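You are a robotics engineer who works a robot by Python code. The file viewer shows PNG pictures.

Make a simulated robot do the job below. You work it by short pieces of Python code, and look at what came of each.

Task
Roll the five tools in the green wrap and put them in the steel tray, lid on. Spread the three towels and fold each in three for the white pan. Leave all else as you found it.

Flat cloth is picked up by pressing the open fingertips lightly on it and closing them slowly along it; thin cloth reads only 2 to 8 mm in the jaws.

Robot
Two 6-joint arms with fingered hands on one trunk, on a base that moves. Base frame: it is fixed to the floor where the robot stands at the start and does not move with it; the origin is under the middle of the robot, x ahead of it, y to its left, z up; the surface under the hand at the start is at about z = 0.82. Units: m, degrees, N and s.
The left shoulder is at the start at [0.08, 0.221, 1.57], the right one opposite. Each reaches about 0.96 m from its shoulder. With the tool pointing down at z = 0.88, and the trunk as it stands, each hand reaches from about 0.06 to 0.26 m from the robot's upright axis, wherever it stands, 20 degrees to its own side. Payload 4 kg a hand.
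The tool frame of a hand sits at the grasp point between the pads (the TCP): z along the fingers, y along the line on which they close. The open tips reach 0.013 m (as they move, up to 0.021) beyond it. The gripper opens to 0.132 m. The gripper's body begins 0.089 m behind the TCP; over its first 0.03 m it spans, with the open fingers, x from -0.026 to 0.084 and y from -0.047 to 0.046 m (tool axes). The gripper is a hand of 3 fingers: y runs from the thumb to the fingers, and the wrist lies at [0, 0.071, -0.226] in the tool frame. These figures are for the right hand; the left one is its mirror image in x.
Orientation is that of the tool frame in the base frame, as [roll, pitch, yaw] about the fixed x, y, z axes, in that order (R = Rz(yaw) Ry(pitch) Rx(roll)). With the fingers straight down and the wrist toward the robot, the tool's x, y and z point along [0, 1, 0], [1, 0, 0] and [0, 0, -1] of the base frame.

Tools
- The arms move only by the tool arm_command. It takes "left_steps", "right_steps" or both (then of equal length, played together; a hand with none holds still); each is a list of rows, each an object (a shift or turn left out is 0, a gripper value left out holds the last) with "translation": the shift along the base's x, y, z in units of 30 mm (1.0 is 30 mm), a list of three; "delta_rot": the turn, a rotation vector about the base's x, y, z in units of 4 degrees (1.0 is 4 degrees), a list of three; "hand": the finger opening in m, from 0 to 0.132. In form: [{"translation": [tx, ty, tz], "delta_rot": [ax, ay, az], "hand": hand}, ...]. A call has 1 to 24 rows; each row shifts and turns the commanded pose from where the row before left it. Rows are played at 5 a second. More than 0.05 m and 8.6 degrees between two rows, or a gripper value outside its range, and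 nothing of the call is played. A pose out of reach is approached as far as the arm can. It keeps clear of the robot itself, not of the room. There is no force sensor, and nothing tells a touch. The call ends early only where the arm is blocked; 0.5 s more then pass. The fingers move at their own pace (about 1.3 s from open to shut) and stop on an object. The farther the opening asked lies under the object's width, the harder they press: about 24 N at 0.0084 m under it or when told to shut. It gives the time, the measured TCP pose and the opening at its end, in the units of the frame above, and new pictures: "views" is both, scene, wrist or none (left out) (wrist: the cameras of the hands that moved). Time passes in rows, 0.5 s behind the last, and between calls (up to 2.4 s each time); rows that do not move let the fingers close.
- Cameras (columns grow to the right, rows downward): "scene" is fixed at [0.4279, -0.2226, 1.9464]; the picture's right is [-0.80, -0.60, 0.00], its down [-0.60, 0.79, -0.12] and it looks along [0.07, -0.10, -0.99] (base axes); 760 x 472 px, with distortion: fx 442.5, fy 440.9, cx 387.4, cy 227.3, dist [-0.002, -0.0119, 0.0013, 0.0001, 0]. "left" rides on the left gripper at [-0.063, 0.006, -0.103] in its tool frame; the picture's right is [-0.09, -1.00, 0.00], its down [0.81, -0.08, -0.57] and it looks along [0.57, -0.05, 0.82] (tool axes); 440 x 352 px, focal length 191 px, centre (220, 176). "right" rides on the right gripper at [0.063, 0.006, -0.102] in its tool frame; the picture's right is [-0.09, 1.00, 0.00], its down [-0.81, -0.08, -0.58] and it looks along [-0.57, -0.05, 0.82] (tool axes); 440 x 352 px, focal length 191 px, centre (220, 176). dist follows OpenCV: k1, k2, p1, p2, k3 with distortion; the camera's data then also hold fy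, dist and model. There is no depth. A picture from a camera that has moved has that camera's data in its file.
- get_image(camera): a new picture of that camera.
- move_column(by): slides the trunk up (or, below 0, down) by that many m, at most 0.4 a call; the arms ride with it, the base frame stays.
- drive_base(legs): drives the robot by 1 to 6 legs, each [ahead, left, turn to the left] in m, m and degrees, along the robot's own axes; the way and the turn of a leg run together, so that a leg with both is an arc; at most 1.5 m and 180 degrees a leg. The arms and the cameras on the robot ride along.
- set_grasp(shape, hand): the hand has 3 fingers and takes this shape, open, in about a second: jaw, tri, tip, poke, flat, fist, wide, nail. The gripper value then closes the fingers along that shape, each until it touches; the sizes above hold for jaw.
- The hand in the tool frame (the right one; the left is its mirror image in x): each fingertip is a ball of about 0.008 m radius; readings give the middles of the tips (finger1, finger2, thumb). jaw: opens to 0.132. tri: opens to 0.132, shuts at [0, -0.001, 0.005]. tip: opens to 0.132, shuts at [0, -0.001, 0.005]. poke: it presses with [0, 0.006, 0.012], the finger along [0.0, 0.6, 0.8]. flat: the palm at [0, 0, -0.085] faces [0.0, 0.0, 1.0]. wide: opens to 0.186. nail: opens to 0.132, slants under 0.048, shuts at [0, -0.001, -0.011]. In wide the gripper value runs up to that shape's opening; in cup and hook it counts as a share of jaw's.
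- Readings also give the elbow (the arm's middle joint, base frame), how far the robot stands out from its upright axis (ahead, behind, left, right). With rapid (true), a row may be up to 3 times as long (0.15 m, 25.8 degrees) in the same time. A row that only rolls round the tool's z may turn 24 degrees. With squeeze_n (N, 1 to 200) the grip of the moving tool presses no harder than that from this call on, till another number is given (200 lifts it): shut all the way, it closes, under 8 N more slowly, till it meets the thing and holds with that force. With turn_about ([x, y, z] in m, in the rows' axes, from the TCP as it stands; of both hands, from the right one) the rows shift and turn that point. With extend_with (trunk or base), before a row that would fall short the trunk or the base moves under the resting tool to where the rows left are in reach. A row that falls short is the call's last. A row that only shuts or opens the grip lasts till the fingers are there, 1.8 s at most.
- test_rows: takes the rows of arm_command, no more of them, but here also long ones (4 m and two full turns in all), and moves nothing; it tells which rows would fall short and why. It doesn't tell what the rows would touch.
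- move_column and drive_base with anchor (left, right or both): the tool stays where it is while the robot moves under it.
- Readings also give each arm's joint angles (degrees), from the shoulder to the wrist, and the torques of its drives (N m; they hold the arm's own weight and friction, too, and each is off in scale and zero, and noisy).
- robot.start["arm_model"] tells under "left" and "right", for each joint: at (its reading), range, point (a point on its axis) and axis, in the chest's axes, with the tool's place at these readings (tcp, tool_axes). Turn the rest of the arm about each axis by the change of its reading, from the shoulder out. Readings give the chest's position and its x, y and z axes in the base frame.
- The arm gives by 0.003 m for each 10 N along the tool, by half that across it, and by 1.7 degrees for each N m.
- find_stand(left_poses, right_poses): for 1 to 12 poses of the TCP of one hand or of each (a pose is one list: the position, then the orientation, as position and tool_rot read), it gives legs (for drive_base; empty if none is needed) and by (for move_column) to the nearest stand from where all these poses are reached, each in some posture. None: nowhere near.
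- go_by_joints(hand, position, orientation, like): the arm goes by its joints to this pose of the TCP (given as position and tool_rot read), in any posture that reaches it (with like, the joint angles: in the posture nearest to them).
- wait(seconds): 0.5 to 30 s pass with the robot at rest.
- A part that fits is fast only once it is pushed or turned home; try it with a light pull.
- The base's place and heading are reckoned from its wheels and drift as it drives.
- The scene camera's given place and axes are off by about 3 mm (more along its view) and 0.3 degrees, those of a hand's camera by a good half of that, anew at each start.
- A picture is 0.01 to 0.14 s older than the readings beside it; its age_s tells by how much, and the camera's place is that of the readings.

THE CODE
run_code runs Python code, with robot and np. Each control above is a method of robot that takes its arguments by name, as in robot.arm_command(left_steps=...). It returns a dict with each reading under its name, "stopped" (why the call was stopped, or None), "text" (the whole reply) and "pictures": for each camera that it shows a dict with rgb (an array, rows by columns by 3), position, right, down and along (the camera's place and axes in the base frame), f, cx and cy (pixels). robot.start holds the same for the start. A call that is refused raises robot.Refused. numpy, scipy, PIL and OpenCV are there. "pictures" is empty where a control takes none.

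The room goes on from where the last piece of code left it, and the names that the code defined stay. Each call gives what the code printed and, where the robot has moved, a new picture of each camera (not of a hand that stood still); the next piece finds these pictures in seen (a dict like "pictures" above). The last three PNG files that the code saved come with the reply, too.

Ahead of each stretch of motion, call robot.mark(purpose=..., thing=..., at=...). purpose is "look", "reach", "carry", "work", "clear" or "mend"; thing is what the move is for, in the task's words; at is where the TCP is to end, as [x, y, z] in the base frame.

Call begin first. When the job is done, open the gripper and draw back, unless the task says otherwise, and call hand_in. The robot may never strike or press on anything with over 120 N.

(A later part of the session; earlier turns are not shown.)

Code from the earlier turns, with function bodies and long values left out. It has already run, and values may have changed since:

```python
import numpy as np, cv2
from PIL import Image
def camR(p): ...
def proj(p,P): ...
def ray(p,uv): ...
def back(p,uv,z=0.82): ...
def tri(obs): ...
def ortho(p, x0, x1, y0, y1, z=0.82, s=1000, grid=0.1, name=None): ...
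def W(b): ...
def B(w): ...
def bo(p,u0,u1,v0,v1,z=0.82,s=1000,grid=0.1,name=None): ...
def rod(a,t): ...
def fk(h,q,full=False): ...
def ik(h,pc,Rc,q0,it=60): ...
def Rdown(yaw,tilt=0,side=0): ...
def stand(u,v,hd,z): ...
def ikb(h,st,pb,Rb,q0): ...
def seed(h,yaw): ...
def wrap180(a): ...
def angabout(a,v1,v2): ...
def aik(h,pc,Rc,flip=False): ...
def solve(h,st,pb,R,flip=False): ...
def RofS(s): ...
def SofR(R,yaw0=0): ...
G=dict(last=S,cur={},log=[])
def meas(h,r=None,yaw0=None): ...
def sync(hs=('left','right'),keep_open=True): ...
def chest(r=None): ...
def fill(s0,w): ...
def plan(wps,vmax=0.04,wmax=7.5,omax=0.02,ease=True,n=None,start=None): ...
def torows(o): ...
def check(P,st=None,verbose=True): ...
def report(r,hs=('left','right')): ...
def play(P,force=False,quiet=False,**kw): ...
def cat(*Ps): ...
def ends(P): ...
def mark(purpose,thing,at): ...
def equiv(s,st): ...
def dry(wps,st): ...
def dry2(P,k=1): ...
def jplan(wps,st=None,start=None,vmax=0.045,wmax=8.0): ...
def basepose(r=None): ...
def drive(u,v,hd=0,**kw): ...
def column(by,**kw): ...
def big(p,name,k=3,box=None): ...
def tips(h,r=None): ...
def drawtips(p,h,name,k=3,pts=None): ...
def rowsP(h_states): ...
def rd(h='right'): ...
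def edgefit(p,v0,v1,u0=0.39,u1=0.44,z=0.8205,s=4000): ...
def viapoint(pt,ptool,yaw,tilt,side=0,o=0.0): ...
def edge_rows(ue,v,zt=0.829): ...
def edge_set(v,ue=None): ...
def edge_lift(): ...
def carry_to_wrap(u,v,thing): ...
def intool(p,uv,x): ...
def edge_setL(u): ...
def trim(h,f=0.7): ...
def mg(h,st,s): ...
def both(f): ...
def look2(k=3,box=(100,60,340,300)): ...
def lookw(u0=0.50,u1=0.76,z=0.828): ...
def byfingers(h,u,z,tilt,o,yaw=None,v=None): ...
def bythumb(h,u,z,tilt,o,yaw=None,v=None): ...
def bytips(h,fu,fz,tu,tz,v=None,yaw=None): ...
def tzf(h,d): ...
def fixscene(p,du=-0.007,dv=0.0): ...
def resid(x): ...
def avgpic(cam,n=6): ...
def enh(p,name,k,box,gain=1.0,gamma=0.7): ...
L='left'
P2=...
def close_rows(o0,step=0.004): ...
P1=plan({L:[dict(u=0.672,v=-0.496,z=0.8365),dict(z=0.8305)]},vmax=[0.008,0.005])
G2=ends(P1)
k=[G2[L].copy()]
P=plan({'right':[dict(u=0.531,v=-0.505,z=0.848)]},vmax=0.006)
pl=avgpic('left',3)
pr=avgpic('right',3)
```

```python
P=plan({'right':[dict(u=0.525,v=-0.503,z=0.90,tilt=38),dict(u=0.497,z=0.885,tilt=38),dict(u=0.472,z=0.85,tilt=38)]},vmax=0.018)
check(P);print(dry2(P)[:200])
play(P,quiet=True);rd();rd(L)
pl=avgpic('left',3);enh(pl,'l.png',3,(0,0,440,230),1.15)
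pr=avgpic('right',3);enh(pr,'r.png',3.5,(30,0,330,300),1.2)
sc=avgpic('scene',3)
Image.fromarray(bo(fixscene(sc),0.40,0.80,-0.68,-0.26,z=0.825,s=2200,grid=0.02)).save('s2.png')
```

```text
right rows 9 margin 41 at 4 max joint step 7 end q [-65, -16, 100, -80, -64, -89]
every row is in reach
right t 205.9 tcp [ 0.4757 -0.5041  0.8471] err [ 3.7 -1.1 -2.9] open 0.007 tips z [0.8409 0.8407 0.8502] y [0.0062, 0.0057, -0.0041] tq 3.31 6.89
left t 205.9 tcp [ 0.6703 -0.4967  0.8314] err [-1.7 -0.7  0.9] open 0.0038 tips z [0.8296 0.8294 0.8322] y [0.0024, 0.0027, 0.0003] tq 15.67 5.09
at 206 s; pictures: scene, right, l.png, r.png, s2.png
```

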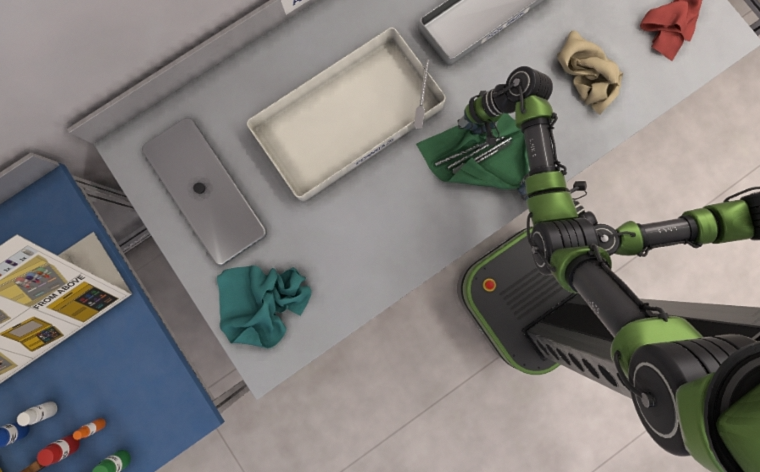

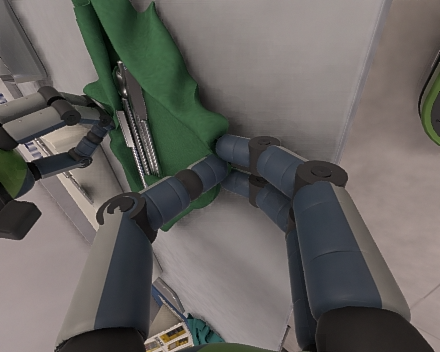

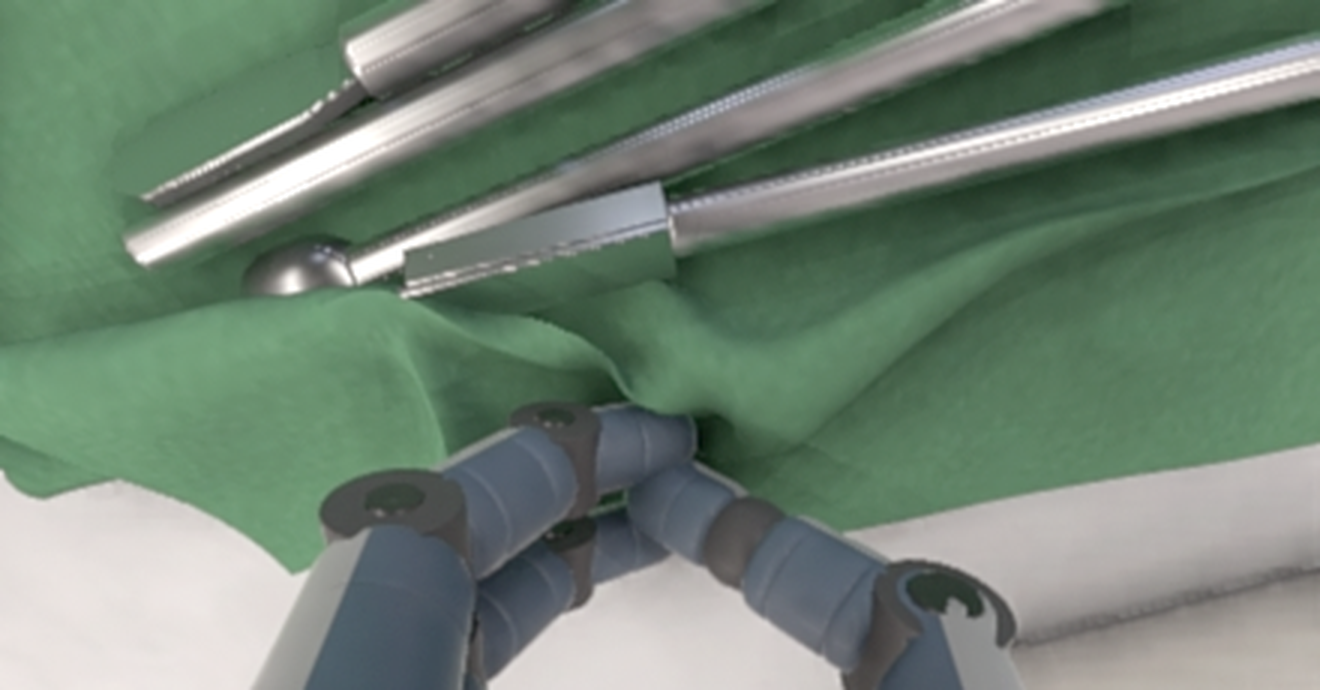

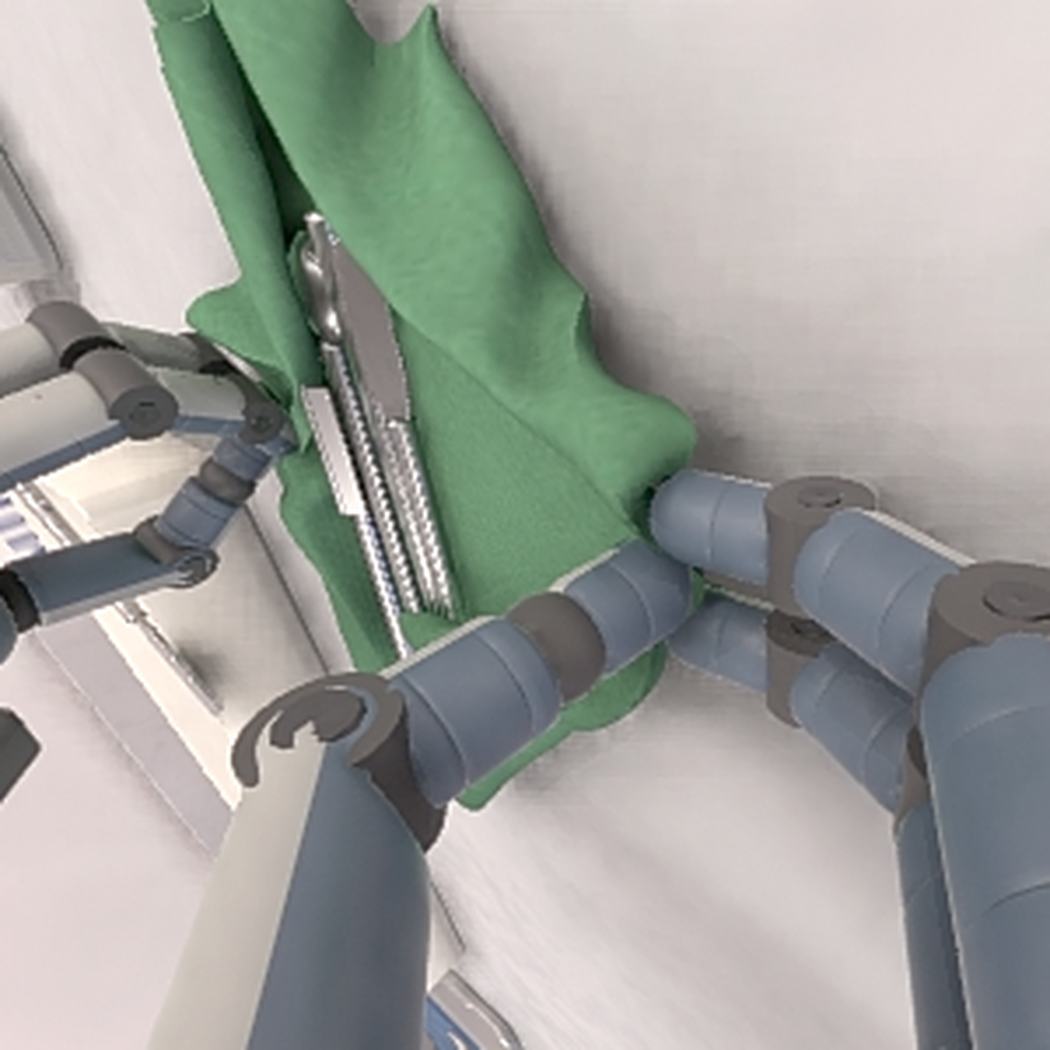

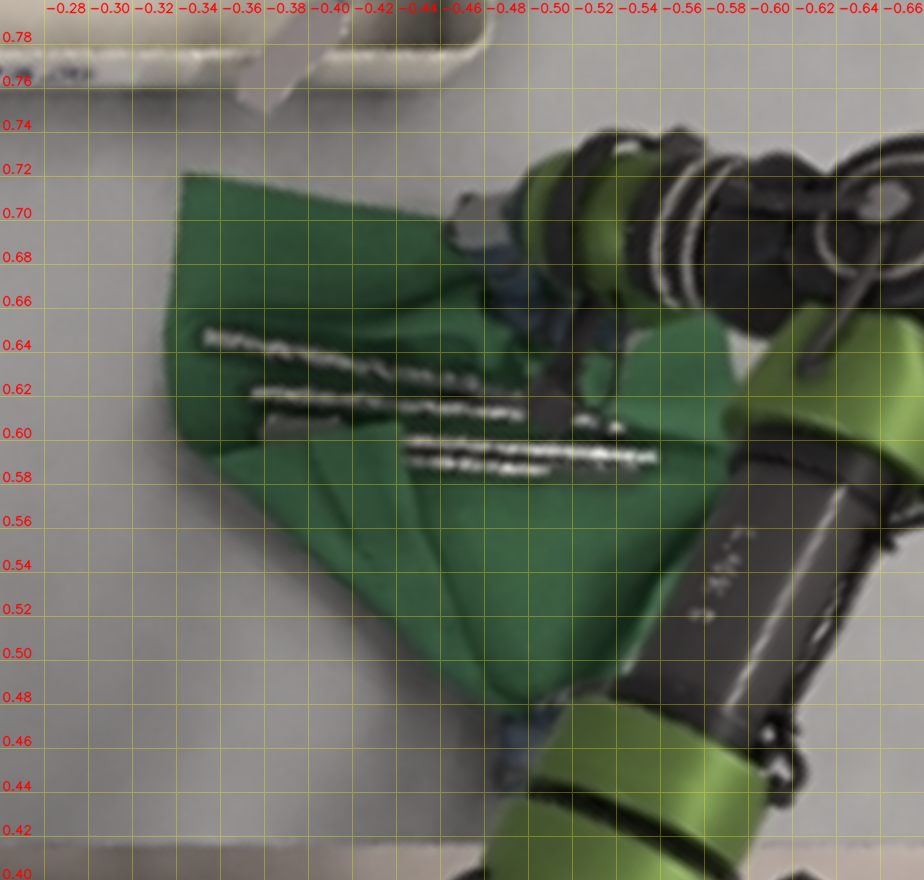

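```python
P1=rowsP({L:[dict(dz=0.004,o=0.008),dict(dz=0.003,o=0.022),dict(dz=0.008,o=0.034)]})
P2=plan({L:[dict(u=0.655,v=-0.48,z=0.89,yaw=-114),dict(u=0.585,v=-0.405,z=0.895,yaw=-105,o=0.04)]},vmax=[0.025,0.03],start=ends(P1))
P=cat(P1,P2);check(P);print(dry2(P)[:200])
mark('mend','green wrap',[0.585,-0.405,0.85])
play(P,quiet=True);rd(L)
pl=avgpic('left',3);enh(pl,'l.png',3,(0,0,440,330),1.15)
pr=avgpic('right',3);enh(pr,'r.png',3.5,(30,0,330,300),1.2)
sc=avgpic('scene',3)
Image.fromarray(np.hstack([bo(fixscene(sc),0.44,0.76,-0.66,-0.30,z=0.828,s=2000,grid=0.02),bo(pl,0.44,0.76,-0.66,-0.30,z=0.828,s=2000,grid=0.02)])).save('s2.png')
```

```text
left rows 10 margin 8 at 10 max joint step 6 end q [-22, 9, 96, -42, -107, -94]
every row is in reach
left t 208.5 tcp [ 0.5842 -0.4053  0.8943] err [-0.8 -0.3 -0.7] open 0.0368 tips z [0.8882 0.8884 0.8889] y [0.0278, 0.028, -0.0278] tq 11.9 6.63
at 208 s; pictures: scene, left, l.png, r.png, s2.png
```

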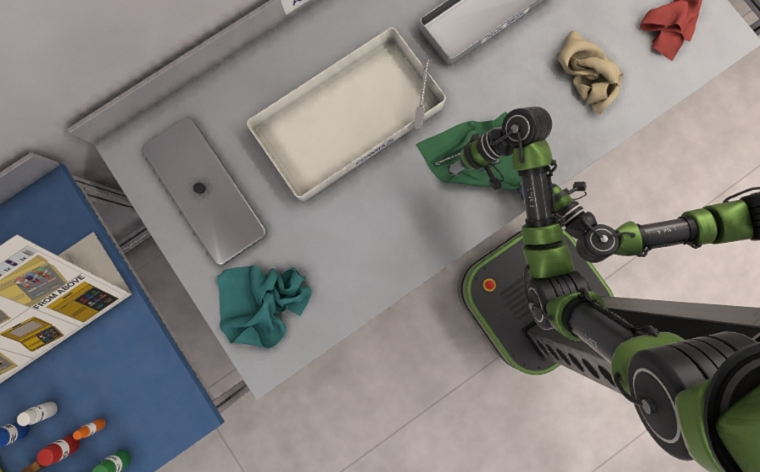

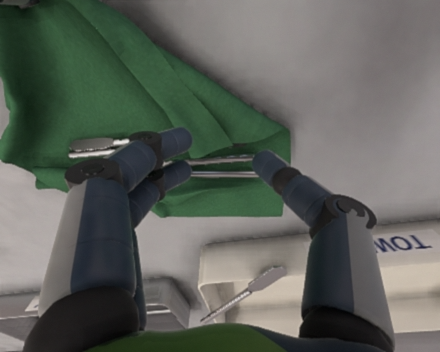

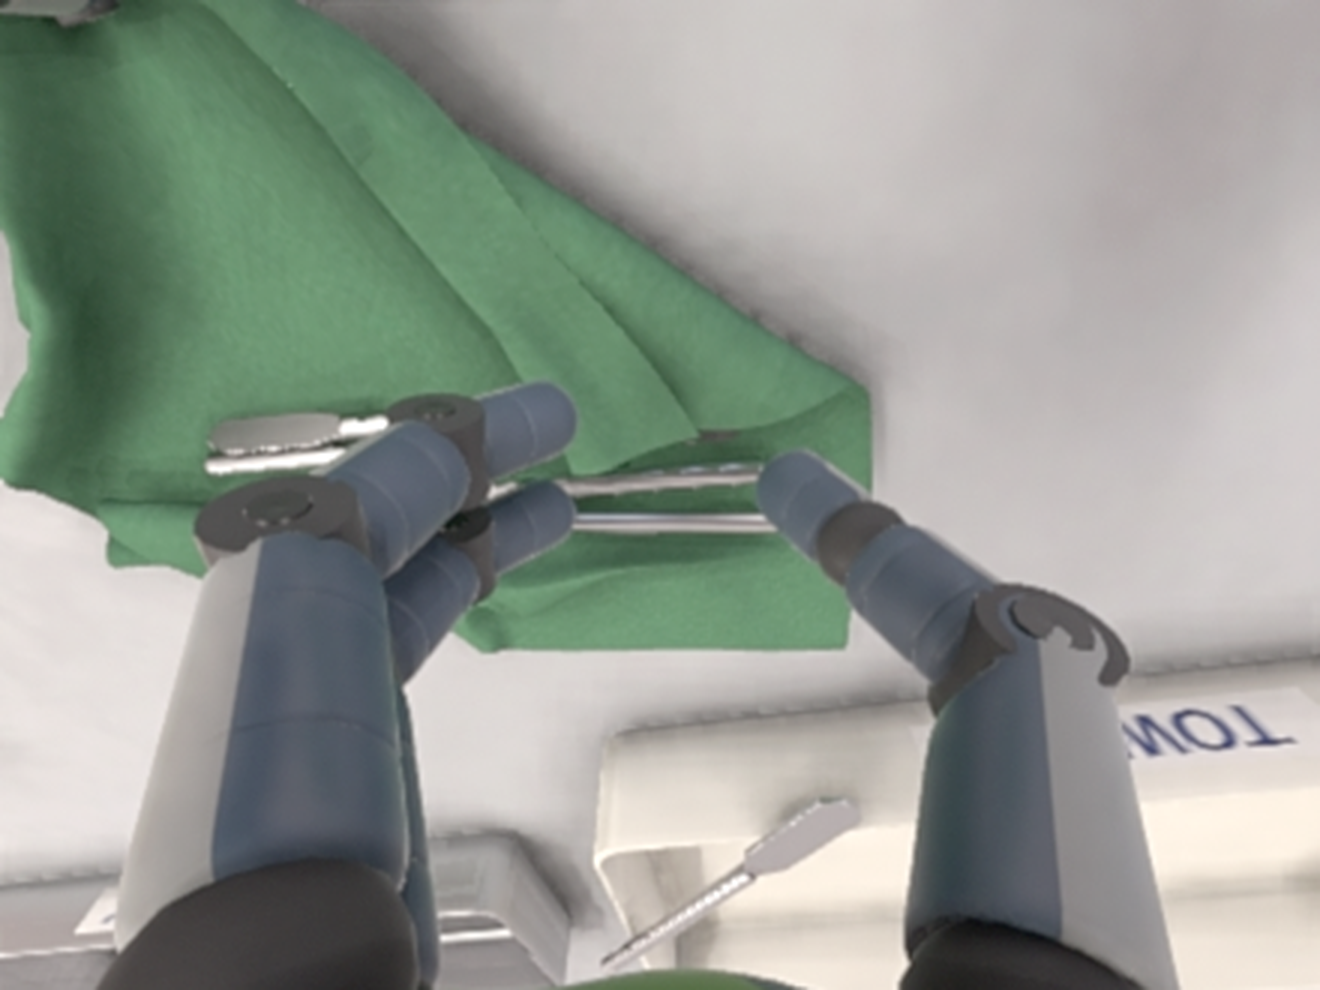

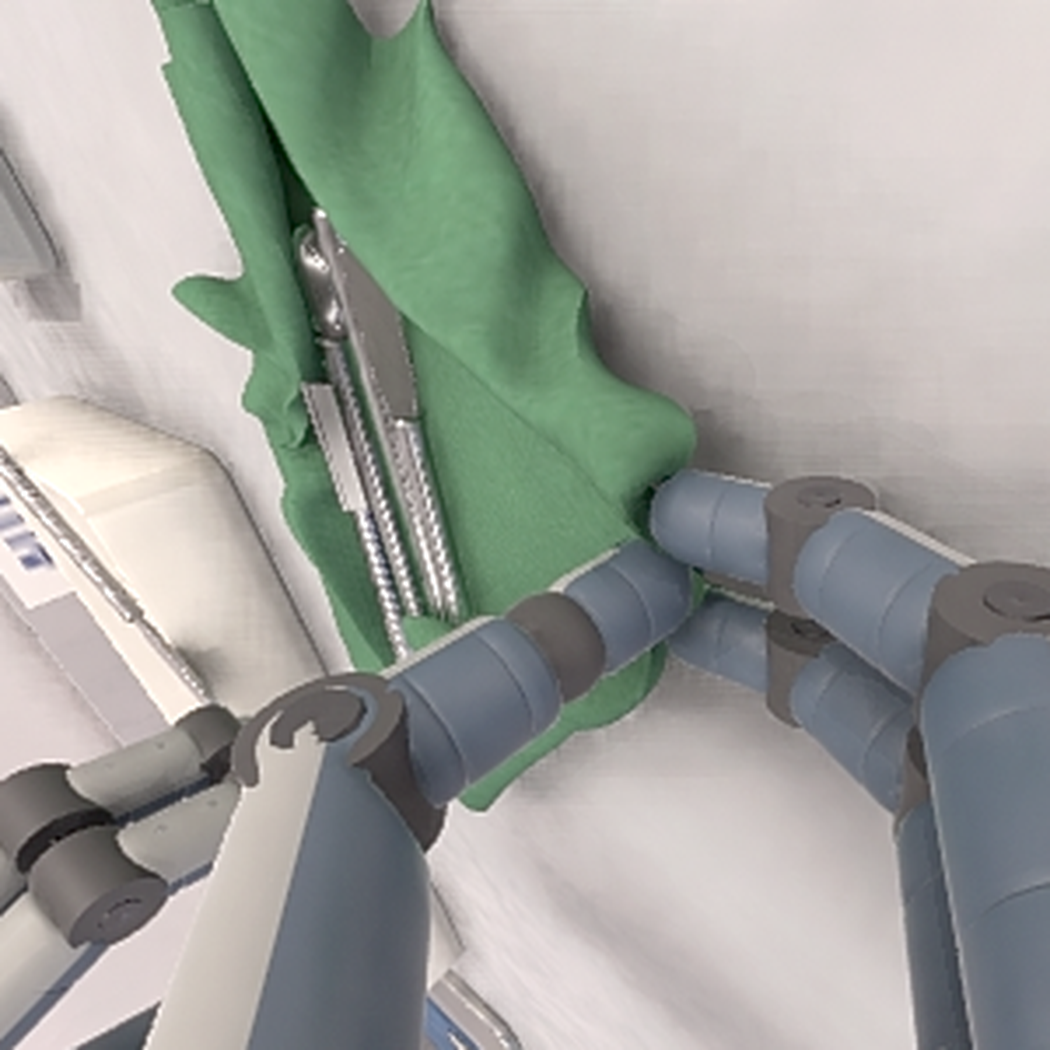

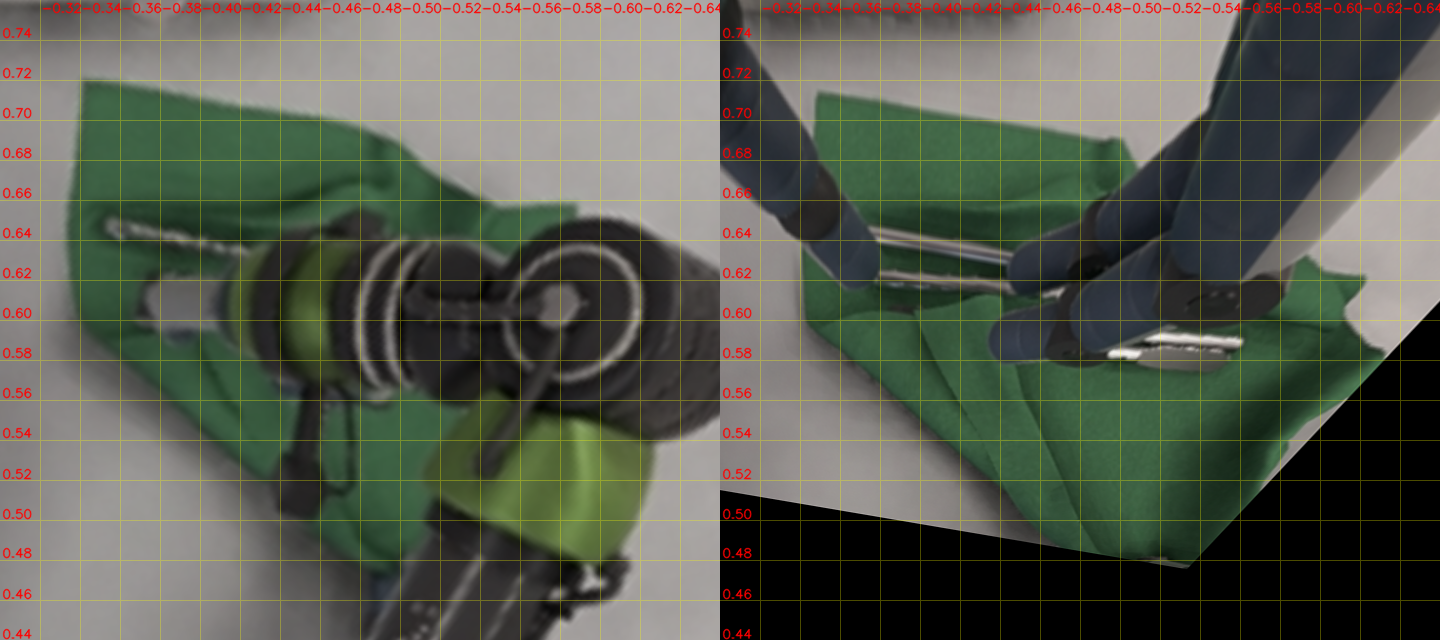

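```python
st=chest()
for y in (-70,-80,-90,-100):print(y,[mg('left',st,[0.558,-0.425,0.837,y,6,s]) for s in (0,5,10,15)])
X,res=tri([(pl,(195,157)),(pr,(117,177))]);print(B(X),res)
Image.fromarray(bo(pl,0.48,0.66,-0.52,-0.32,z=0.832,s=5000,grid=0.02)).save('o0.png')
```

```text
-70 [-8, -7, -5, -4]
-80 [-4, -2, 0, 2]
-90 [2, 4, 7, 9]
-100 [8, 10, 13, 16]
[ 0.60620807 -0.44020762  0.85903159] [array([-10.2,  13. ]), array([12.1,  6.2])]
at 208 s; pictures: o0.png
```

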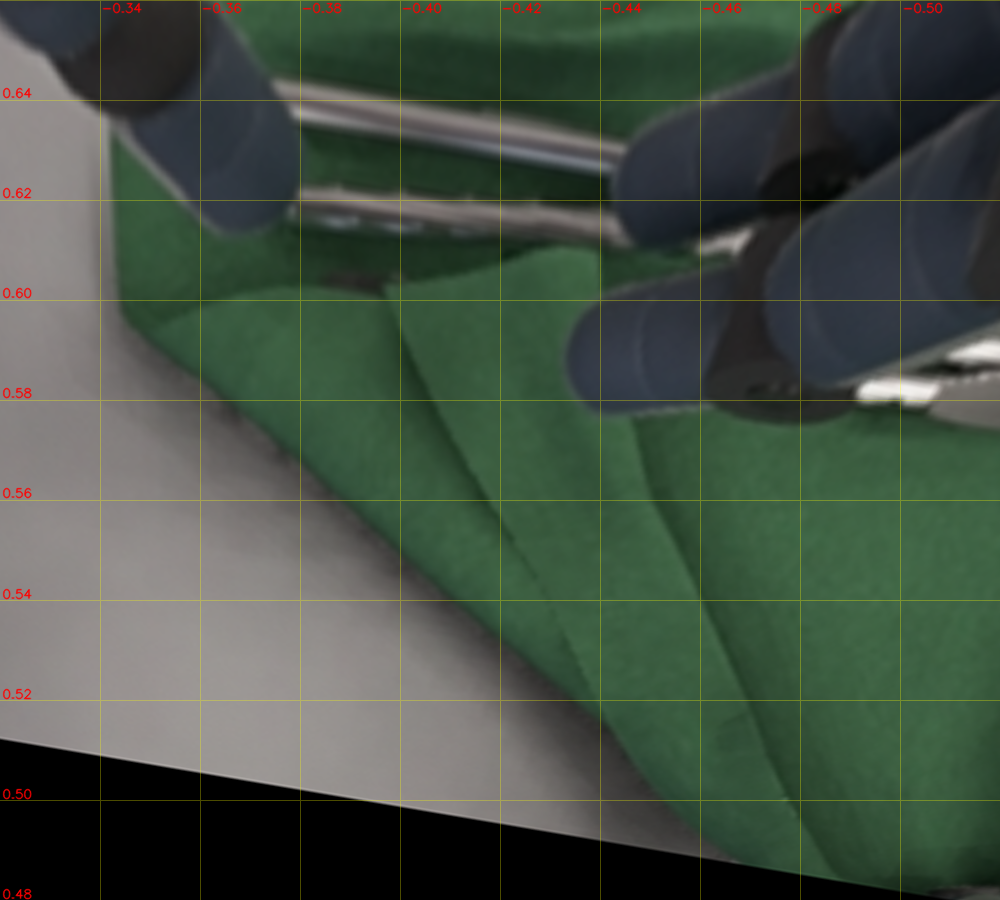

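```python
def bytips2(F,T,yaw0,side=0):
    F=np.array(F,float);T=np.array(T,float);d=F-T
    yaw=np.degrees(np.arctan2(d[1],d[0]));yaw+=360*round((yaw0-yaw)/360)
    tilt=np.degrees(np.arctan2(-d[2]-0.0007,np.hypot(d[0],d[1])))
    return viapoint((F+T)/2,[0,-0.0003,0.0047],yaw,tilt,side,max(0,np.linalg.norm(d)-0.0175))
def dirv(y): return np.array([np.cos(np.radians(y)),np.sin(np.radians(y)),0])
F=np.array([0.555,-0.464,0.830]);y=-96
def st_(s,dzT,dzF=0): 
    f=F+[0,0,dzF]; return bytips2(f,F-s*dirv(y)+[0,0,dzT],y)
pre=st_(0.056,0.018,0.015)
P1=plan({L:[pre,st_(0.056,0.0035)]},vmax=[0.02,0.007])
k=[P1[L][-1]]+[np.array(st_(s,dz,df)) for s,dz,df in [(0.054,0.003,0),(0.050,0.003,0),(0.046,0.003,0),(0.042,0.003,0),(0.038,0.003,0),(0.034,0.003,0.0005),(0.030,0.0035,0.002),(0.025,0.004,0.003),(0.0175,0.0045,0.004)]]
k+= [fill(k[-1],dict(dz=0.005))];k+=[fill(k[-1],dict(dz=0.012))];k+=[fill(k[-1],dict(dz=0.01,dv=0.005))]
P=cat(P1,{L:np.array(k)});check(P);print(dry2(P)[:200])
play(P,quiet=True,squeeze_n=22);rd(L)
pl=avgpic('left',3);enh(pl,'l.png',3,(0,0,440,330),1.15)
pr=avgpic('right',3);enh(pr,'r.png',3.5,(30,0,330,300),1.2)
```

```text
left rows 19 margin 2 at 19 max joint step 6 end q [-29, 9, 92, -39, -113, -78]
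every row is in reach
left t 212.9 tcp [ 0.5555 -0.45    0.867 ] err [-0.4  0.6  1. ] open 0.0071 tips z [0.8641 0.8643 0.8674] y [0.0057, 0.0071, -0.005] tq 12.23 5.9
at 216 s; pictures: scene, left, l.png, r.png
```

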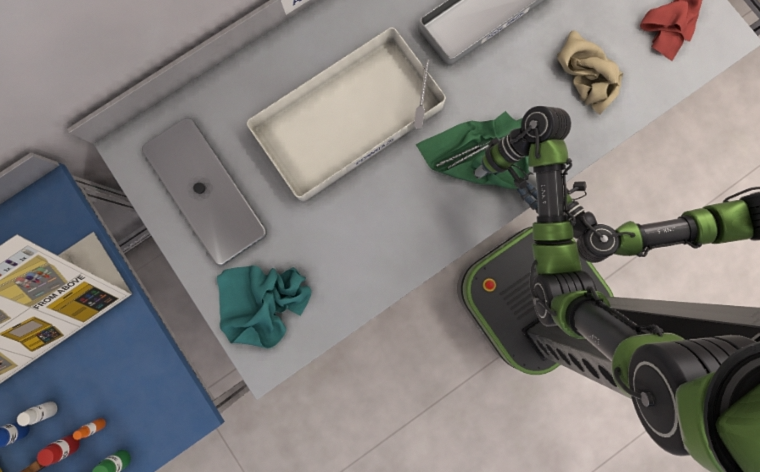

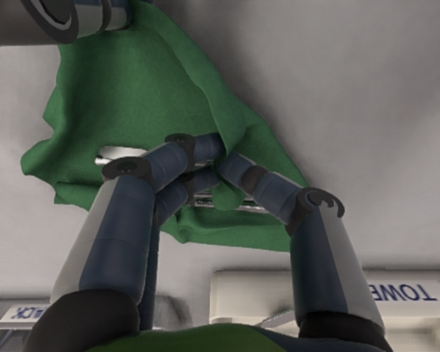

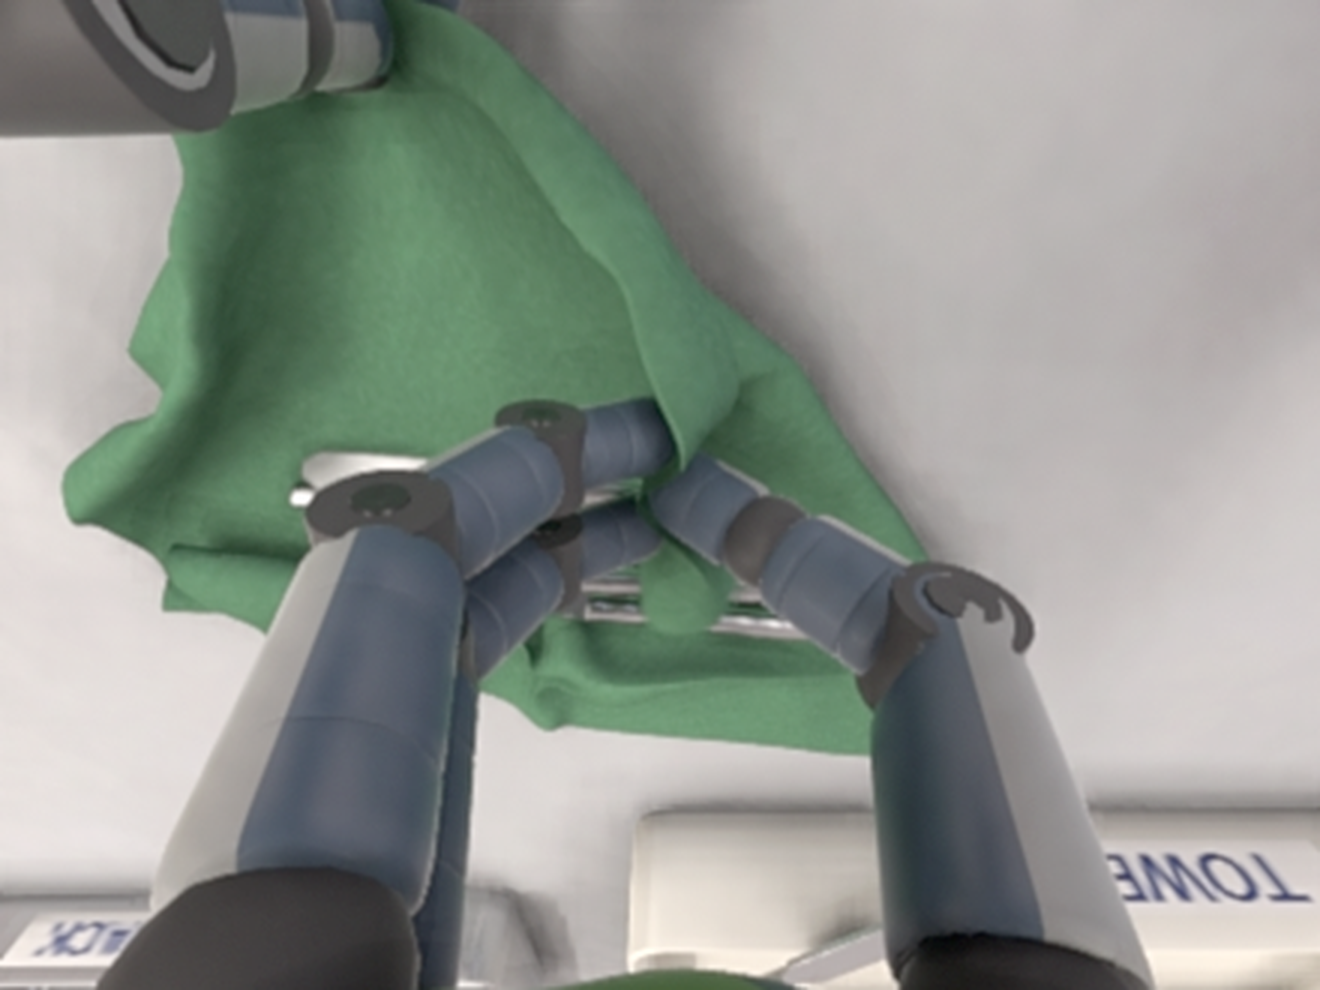

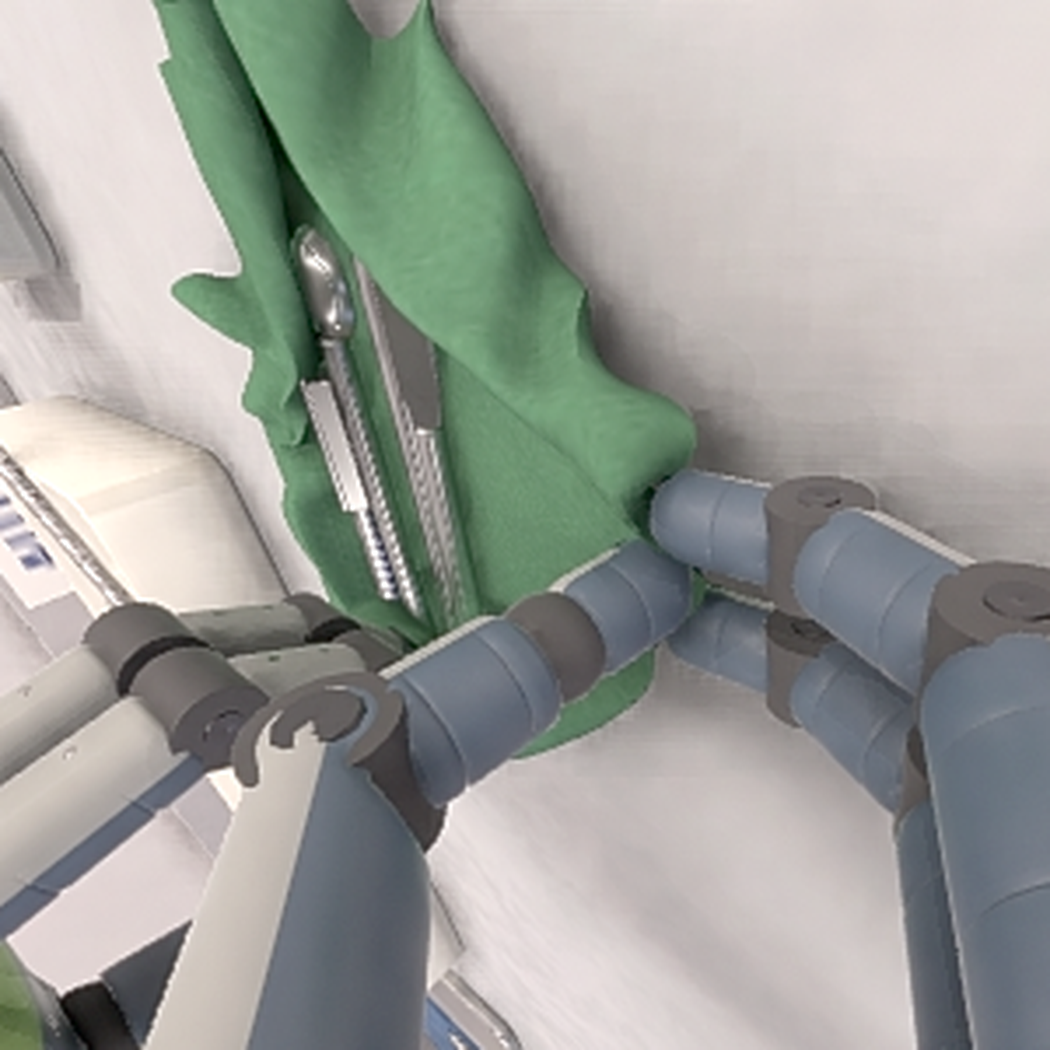

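```python
st=chest()
for y in (-20,-40,-60,-80):
    print(y,[(t,s,mg('left',st,[0.48,-0.395,0.855,y,t,s])) for t in (-20,-40,-55) for s in (0,20,35)])
```

```text
-20 [(-20, 0, -7), (-20, 20, -8), (-20, 35, -11), (-40, 0, 18), (-40, 20, 14), (-40, 35, 7), (-55, 0, 28), (-55, 20, 31), (-55, 35, 23)]
-40 [(-20, 0, -5), (-20, 20, -2), (-20, 35, -3), (-40, 0, 18), (-40, 20, 23), (-40, 35, 19), (-55, 0, 30), (-55, 20, 29), (-55, 35, 33)]
-60 [(-20, 0, -1), (-20, 20, 7), (-20, 35, 10), (-40, 0, 17), (-40, 20, 27), (-40, 35, 29), (-55, 0, 29), (-55, 20, 29), (-55, 35, 30)]
-80 [(-20, 0, 5), (-20, 20, 19), (-20, 35, 26), (-40, 0, 16), (-40, 20, 28), (-40, 35, 28), (-55, 0, 21), (-55, 20, 32), (-55, 35, 31)]
at 216 s; pictures: none, as the robot has not moved
```

```python
def bodypts(h,s):
    """coarse sphere model of a hand in bench coords"""
    R=RofS(s);sx=1 if h=='right' else -1;o=s[6]/2
    S=[(0.012,o+.009,.005,.009),(-.012,o+.009,.005,.009),(0,-o-.009,.004,.009),
       (.012,o*.6+.024,-.02,.011),(-.012,o*.6+.024,-.02,.011),(0,-o*.6-.026,-.02,.011),
       (.014,o*.3+.034,-.047,.014),(-.014,o*.3+.034,-.047,.014),(0,-o*.3-.04,-.047,.014),
       (.014,.03,-.075,.014),(-.014,.03,-.075,.014),(0,-.033,-.075,.014),
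       (0,.018,-.115,.032),(0,-.018,-.115,.032),(0,.02,-.16,.045),(0,.071,-.226,.06),(0,.03,-.21,.05),
       (sx*.066,.006,-.105,.022),(sx*.045,.006,-.125,.016)]
    S=np.array(S);return s[:3]+S[:,:3]@R.T,S[:,3]
def gap(P):
    N=max(len(o) for o in P.values());out=[]
    for i in range(N):
        a=bodypts('left',P['left'][i] if 'left' in P else G['cur']['left']);b=bodypts('right',P['right'][i] if 'right' in P else G['cur']['right'])
        out.append((np.linalg.norm(a[0][:,None]-b[0][None],axis=2)-a[1][:,None]-b[1][None]).min())
    return np.round(min(out),3),int(np.argmin(out))
def lowest(P):
    return {h:round(min((bodypts(h,s)[0][3:,2]-bodypts(h,s)[1][3:]).min() for s in o),3) for h,o in P.items()}
for yl,tl,sl in [(-70,-25,20),(-60,-30,15),(-80,-15,25)]:
  for tr in (18,28):
    P=plan({L:[[0.52,-0.41,0.885,(yl-96)/2,tl/2,sl*.6,0],[0.465,-0.402,0.865,yl,tl,sl,0],[0.385,-0.402,0.835,yl,tl,sl,0]],
        'right':[dict(),dict(u=0.462,tilt=34),dict(u=0.385,z=0.835,tilt=tr)]},vmax=0.02)
    print(yl,tl,sl,tr,check(P,verbose=False),gap(P),dry2(P)[:260])
```

```text
-70 -25 20 18 2.088234384050196 (np.float64(-0.006), 13) every row is in reach
-70 -25 20 28 2.088234384050196 (np.float64(0.009), 13) every row is in reach
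-60 -30 15 18 1.0872838706051198 (np.float64(0.01), 14) every row is in reach
-60 -30 15 28 1.0872838706051198 (np.float64(0.025), 14) every row is in reach
-80 -15 25 18 2.592160824910806 (np.float64(-0.036), 12) every row is in reach
-80 -15 25 28 2.592160824910806 (np.float64(-0.021), 12) every row is in reach
at 221 s; pictures: scene
```

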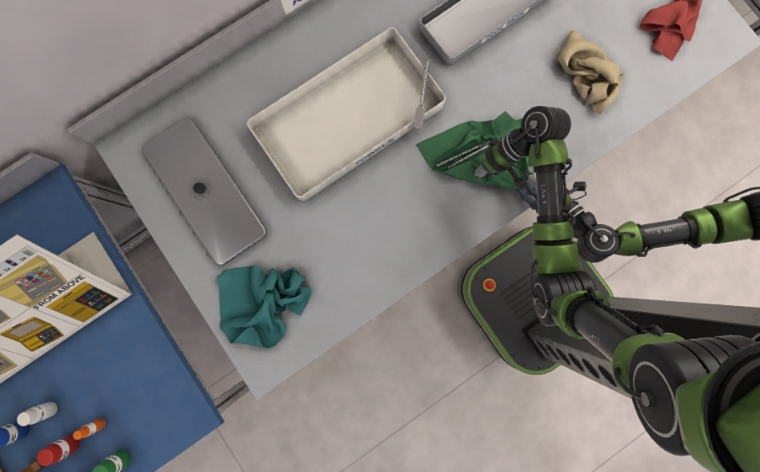

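```python
P=plan({L:[[0.548,-0.425,0.897,-82,-20,4,0],[0.535,-0.397,0.925,-62,-36,8,0]],
        'right':[dict(u=0.495,z=0.888),dict(u=0.535,z=0.925,tilt=38)]},vmax=0.014,wmax=6)
check(P);print(gap(P),dry2(P)[:260])
mark('mend','green wrap',[0.535,-0.45,0.925])
play(P,quiet=True);rd();rd(L)
pl=avgpic('left',3);enh(pl,'l.png',3,(0,0,440,330),1.15)
pr=avgpic('right',3);enh(pr,'r.png',3.5,(30,0,330,300),1.2)
sc=avgpic('scene',3)
Image.fromarray(np.hstack([bo(fixscene(sc),0.44,0.76,-0.66,-0.30,z=0.828,s=2000,grid=0.02),bo(pl,0.44,0.76,-0.66,-0.30,z=0.828,s=2000,grid=0.02)])).save('s2.png')
```

```text
left rows 10 margin 1 at 4 max joint step 5 end q [-7, -9, 121, -8, -109, -52]
right rows 10 margin 38 at 10 max joint step 2 end q [-54, -12, 109, -71, -56, -106]
(np.float64(0.038), 2) every row is in reach
right t 227.9 tcp [ 0.5389 -0.5022  0.9229] err [ 3.9  0.8 -2.1] open 0.007 tips z [0.9168 0.9164 0.926 ] y [0.0062, 0.0057, -0.0041] tq 3.83 7.51
left t 227.9 tcp [ 0.5328 -0.3959  0.9247] err [-2.2  1.1 -0.3] open 0.006 tips z [0.9244 0.9268 0.922 ] y [0.0057, 0.0078, -0.005] tq 6.06 6.37
at 233 s; pictures: scene, right, left, l.png, r.png, s2.png
```

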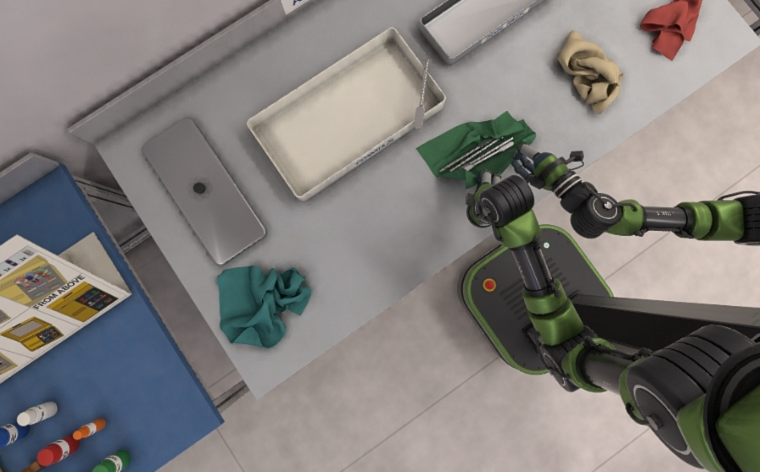

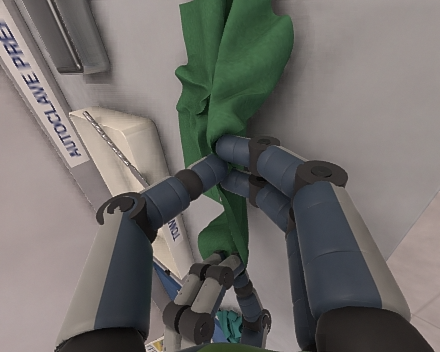

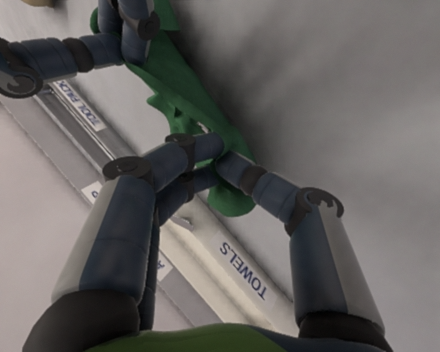

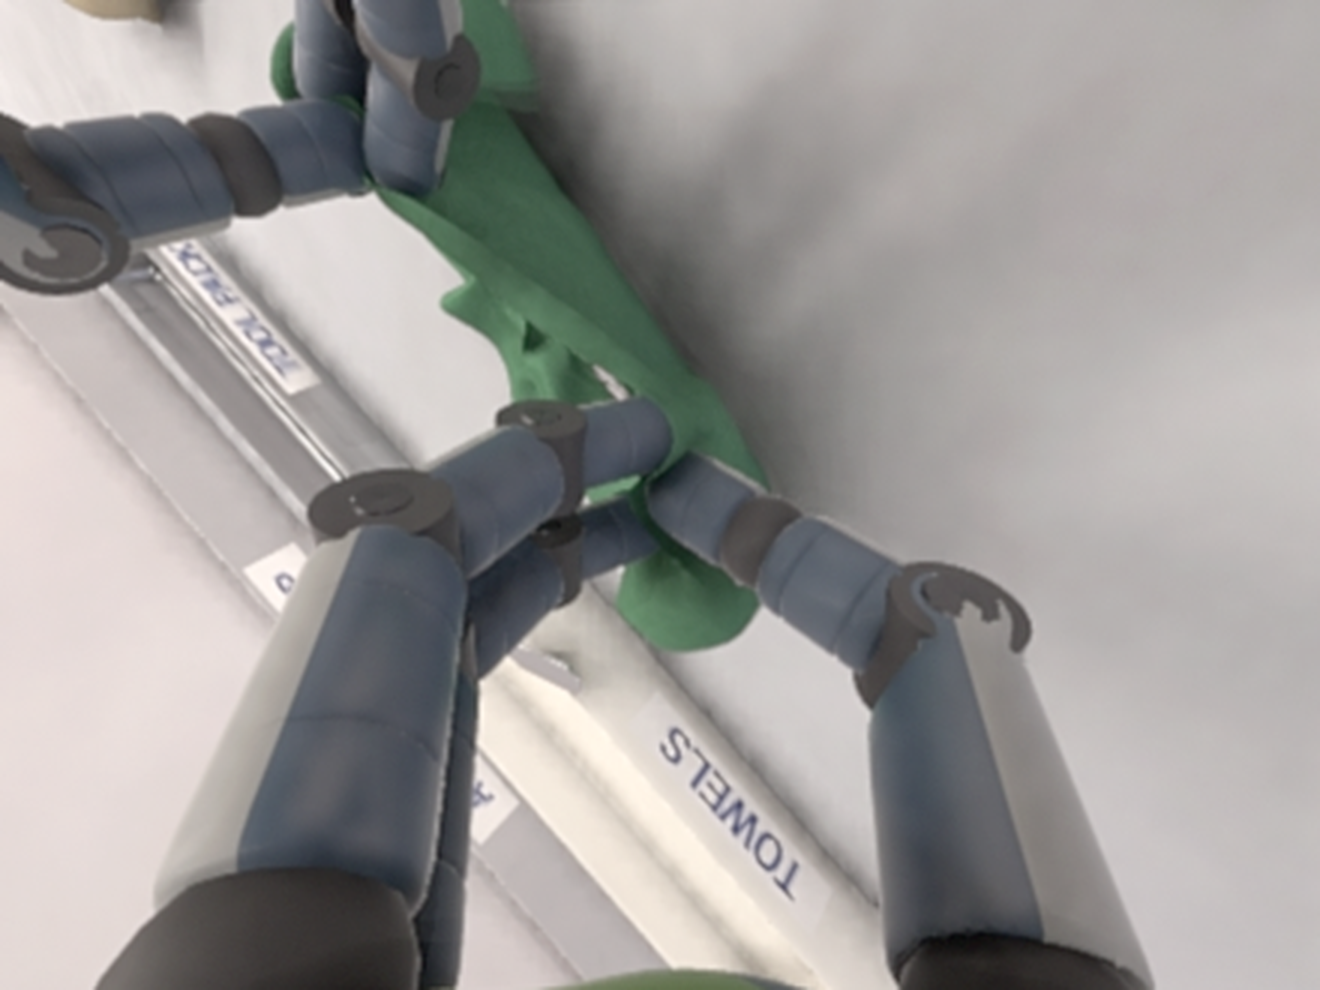

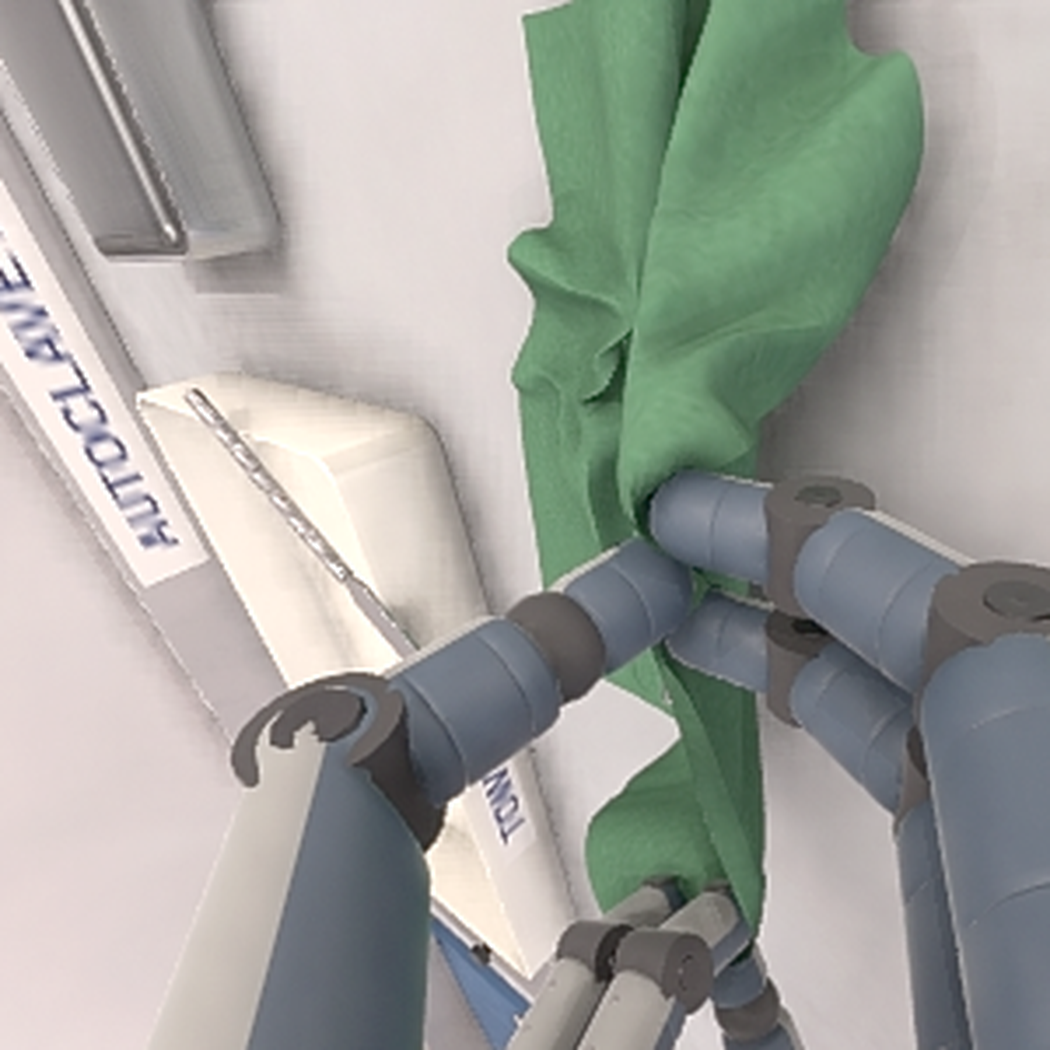

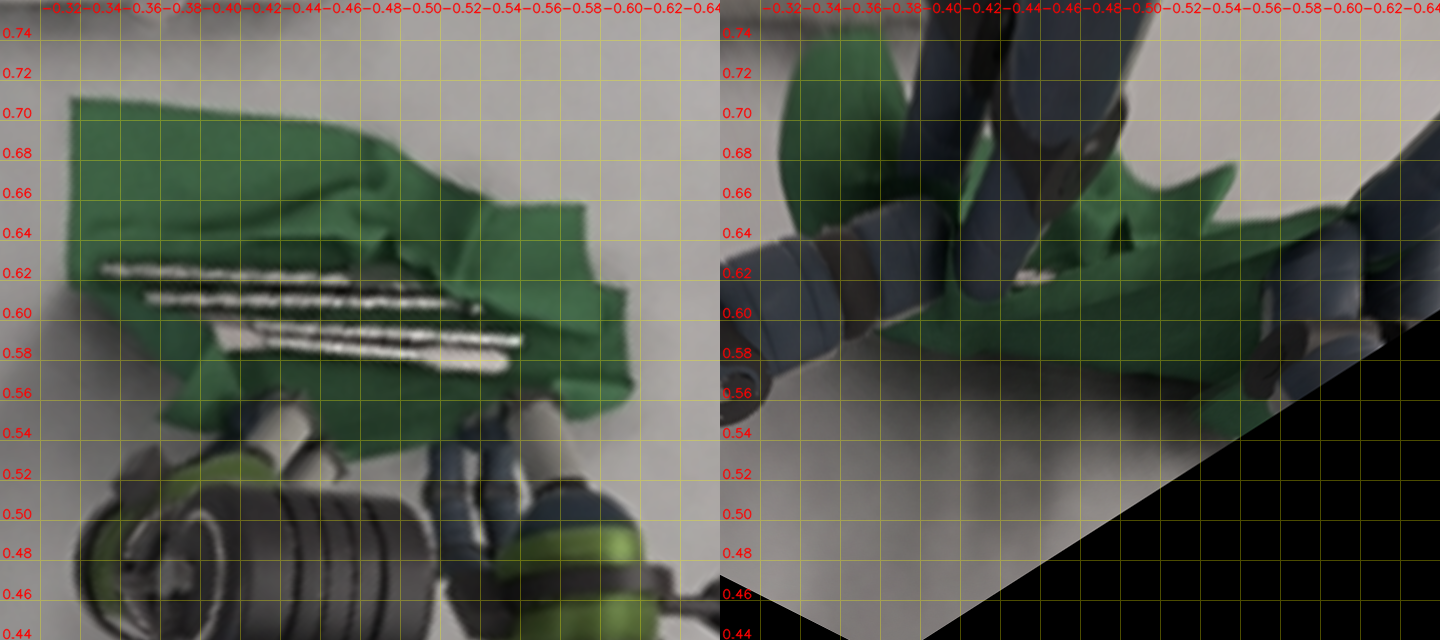

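```python
arc=[(0.562,0.941),(0.515,0.918),(0.472,0.872),(0.425,0.853),(0.385,0.838)]
P=plan({L:[dict(u=u,z=z) for u,z in arc],'right':[dict(u=u-0.002,z=z,tilt=t) for (u,z),t in zip(arc,(38,38,36,33,29))]},vmax=[0.012,0.022,0.022,0.016,0.014])
check(P);print(gap(P),lowest(P),dry2(P)[:260])
mark('mend','green wrap',[0.385,-0.45,0.838])
play(P,quiet=True);rd();rd(L)
pl=avgpic('left',3);enh(pl,'l.png',3,(0,0,440,330),1.15)
pr=avgpic('right',3);enh(pr,'r.png',3.5,(30,0,330,300),1.2)
sc=avgpic('scene',3)
Image.fromarray(bo(fixscene(sc),0.34,0.72,-0.68,-0.28,z=0.828,s=2400,grid=0.02)).save('s2.png')
```

```text
left rows 16 margin 3 at 3 max joint step 4 end q [-15, -34, 124, -7, -88, -41]
right rows 16 margin 28 at 16 max joint step 4 end q [-79, -20, 105, -69, -77, -90]
(np.float64(0.053), 0) {'left': np.float64(0.828), 'right': np.float64(0.833)} every row is in reach
right t 240.2 tcp [ 0.3854 -0.503   0.837 ] err [ 2.4 -0.  -1. ] open 0.007 tips z [0.8314 0.8309 0.8396] y [0.0062, 0.0057, -0.0041] tq 1.89 6.64
left t 240.2 tcp [ 0.3847 -0.3971  0.8387] err [-0.3 -0.1  0.7] open 0.0057 tips z [0.8384 0.8408 0.8364] y [0.0057, 0.0078, -0.0043] tq -1.28 6.27
at 241 s; pictures: scene, right, left, l.png, r.png, s2.png
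```

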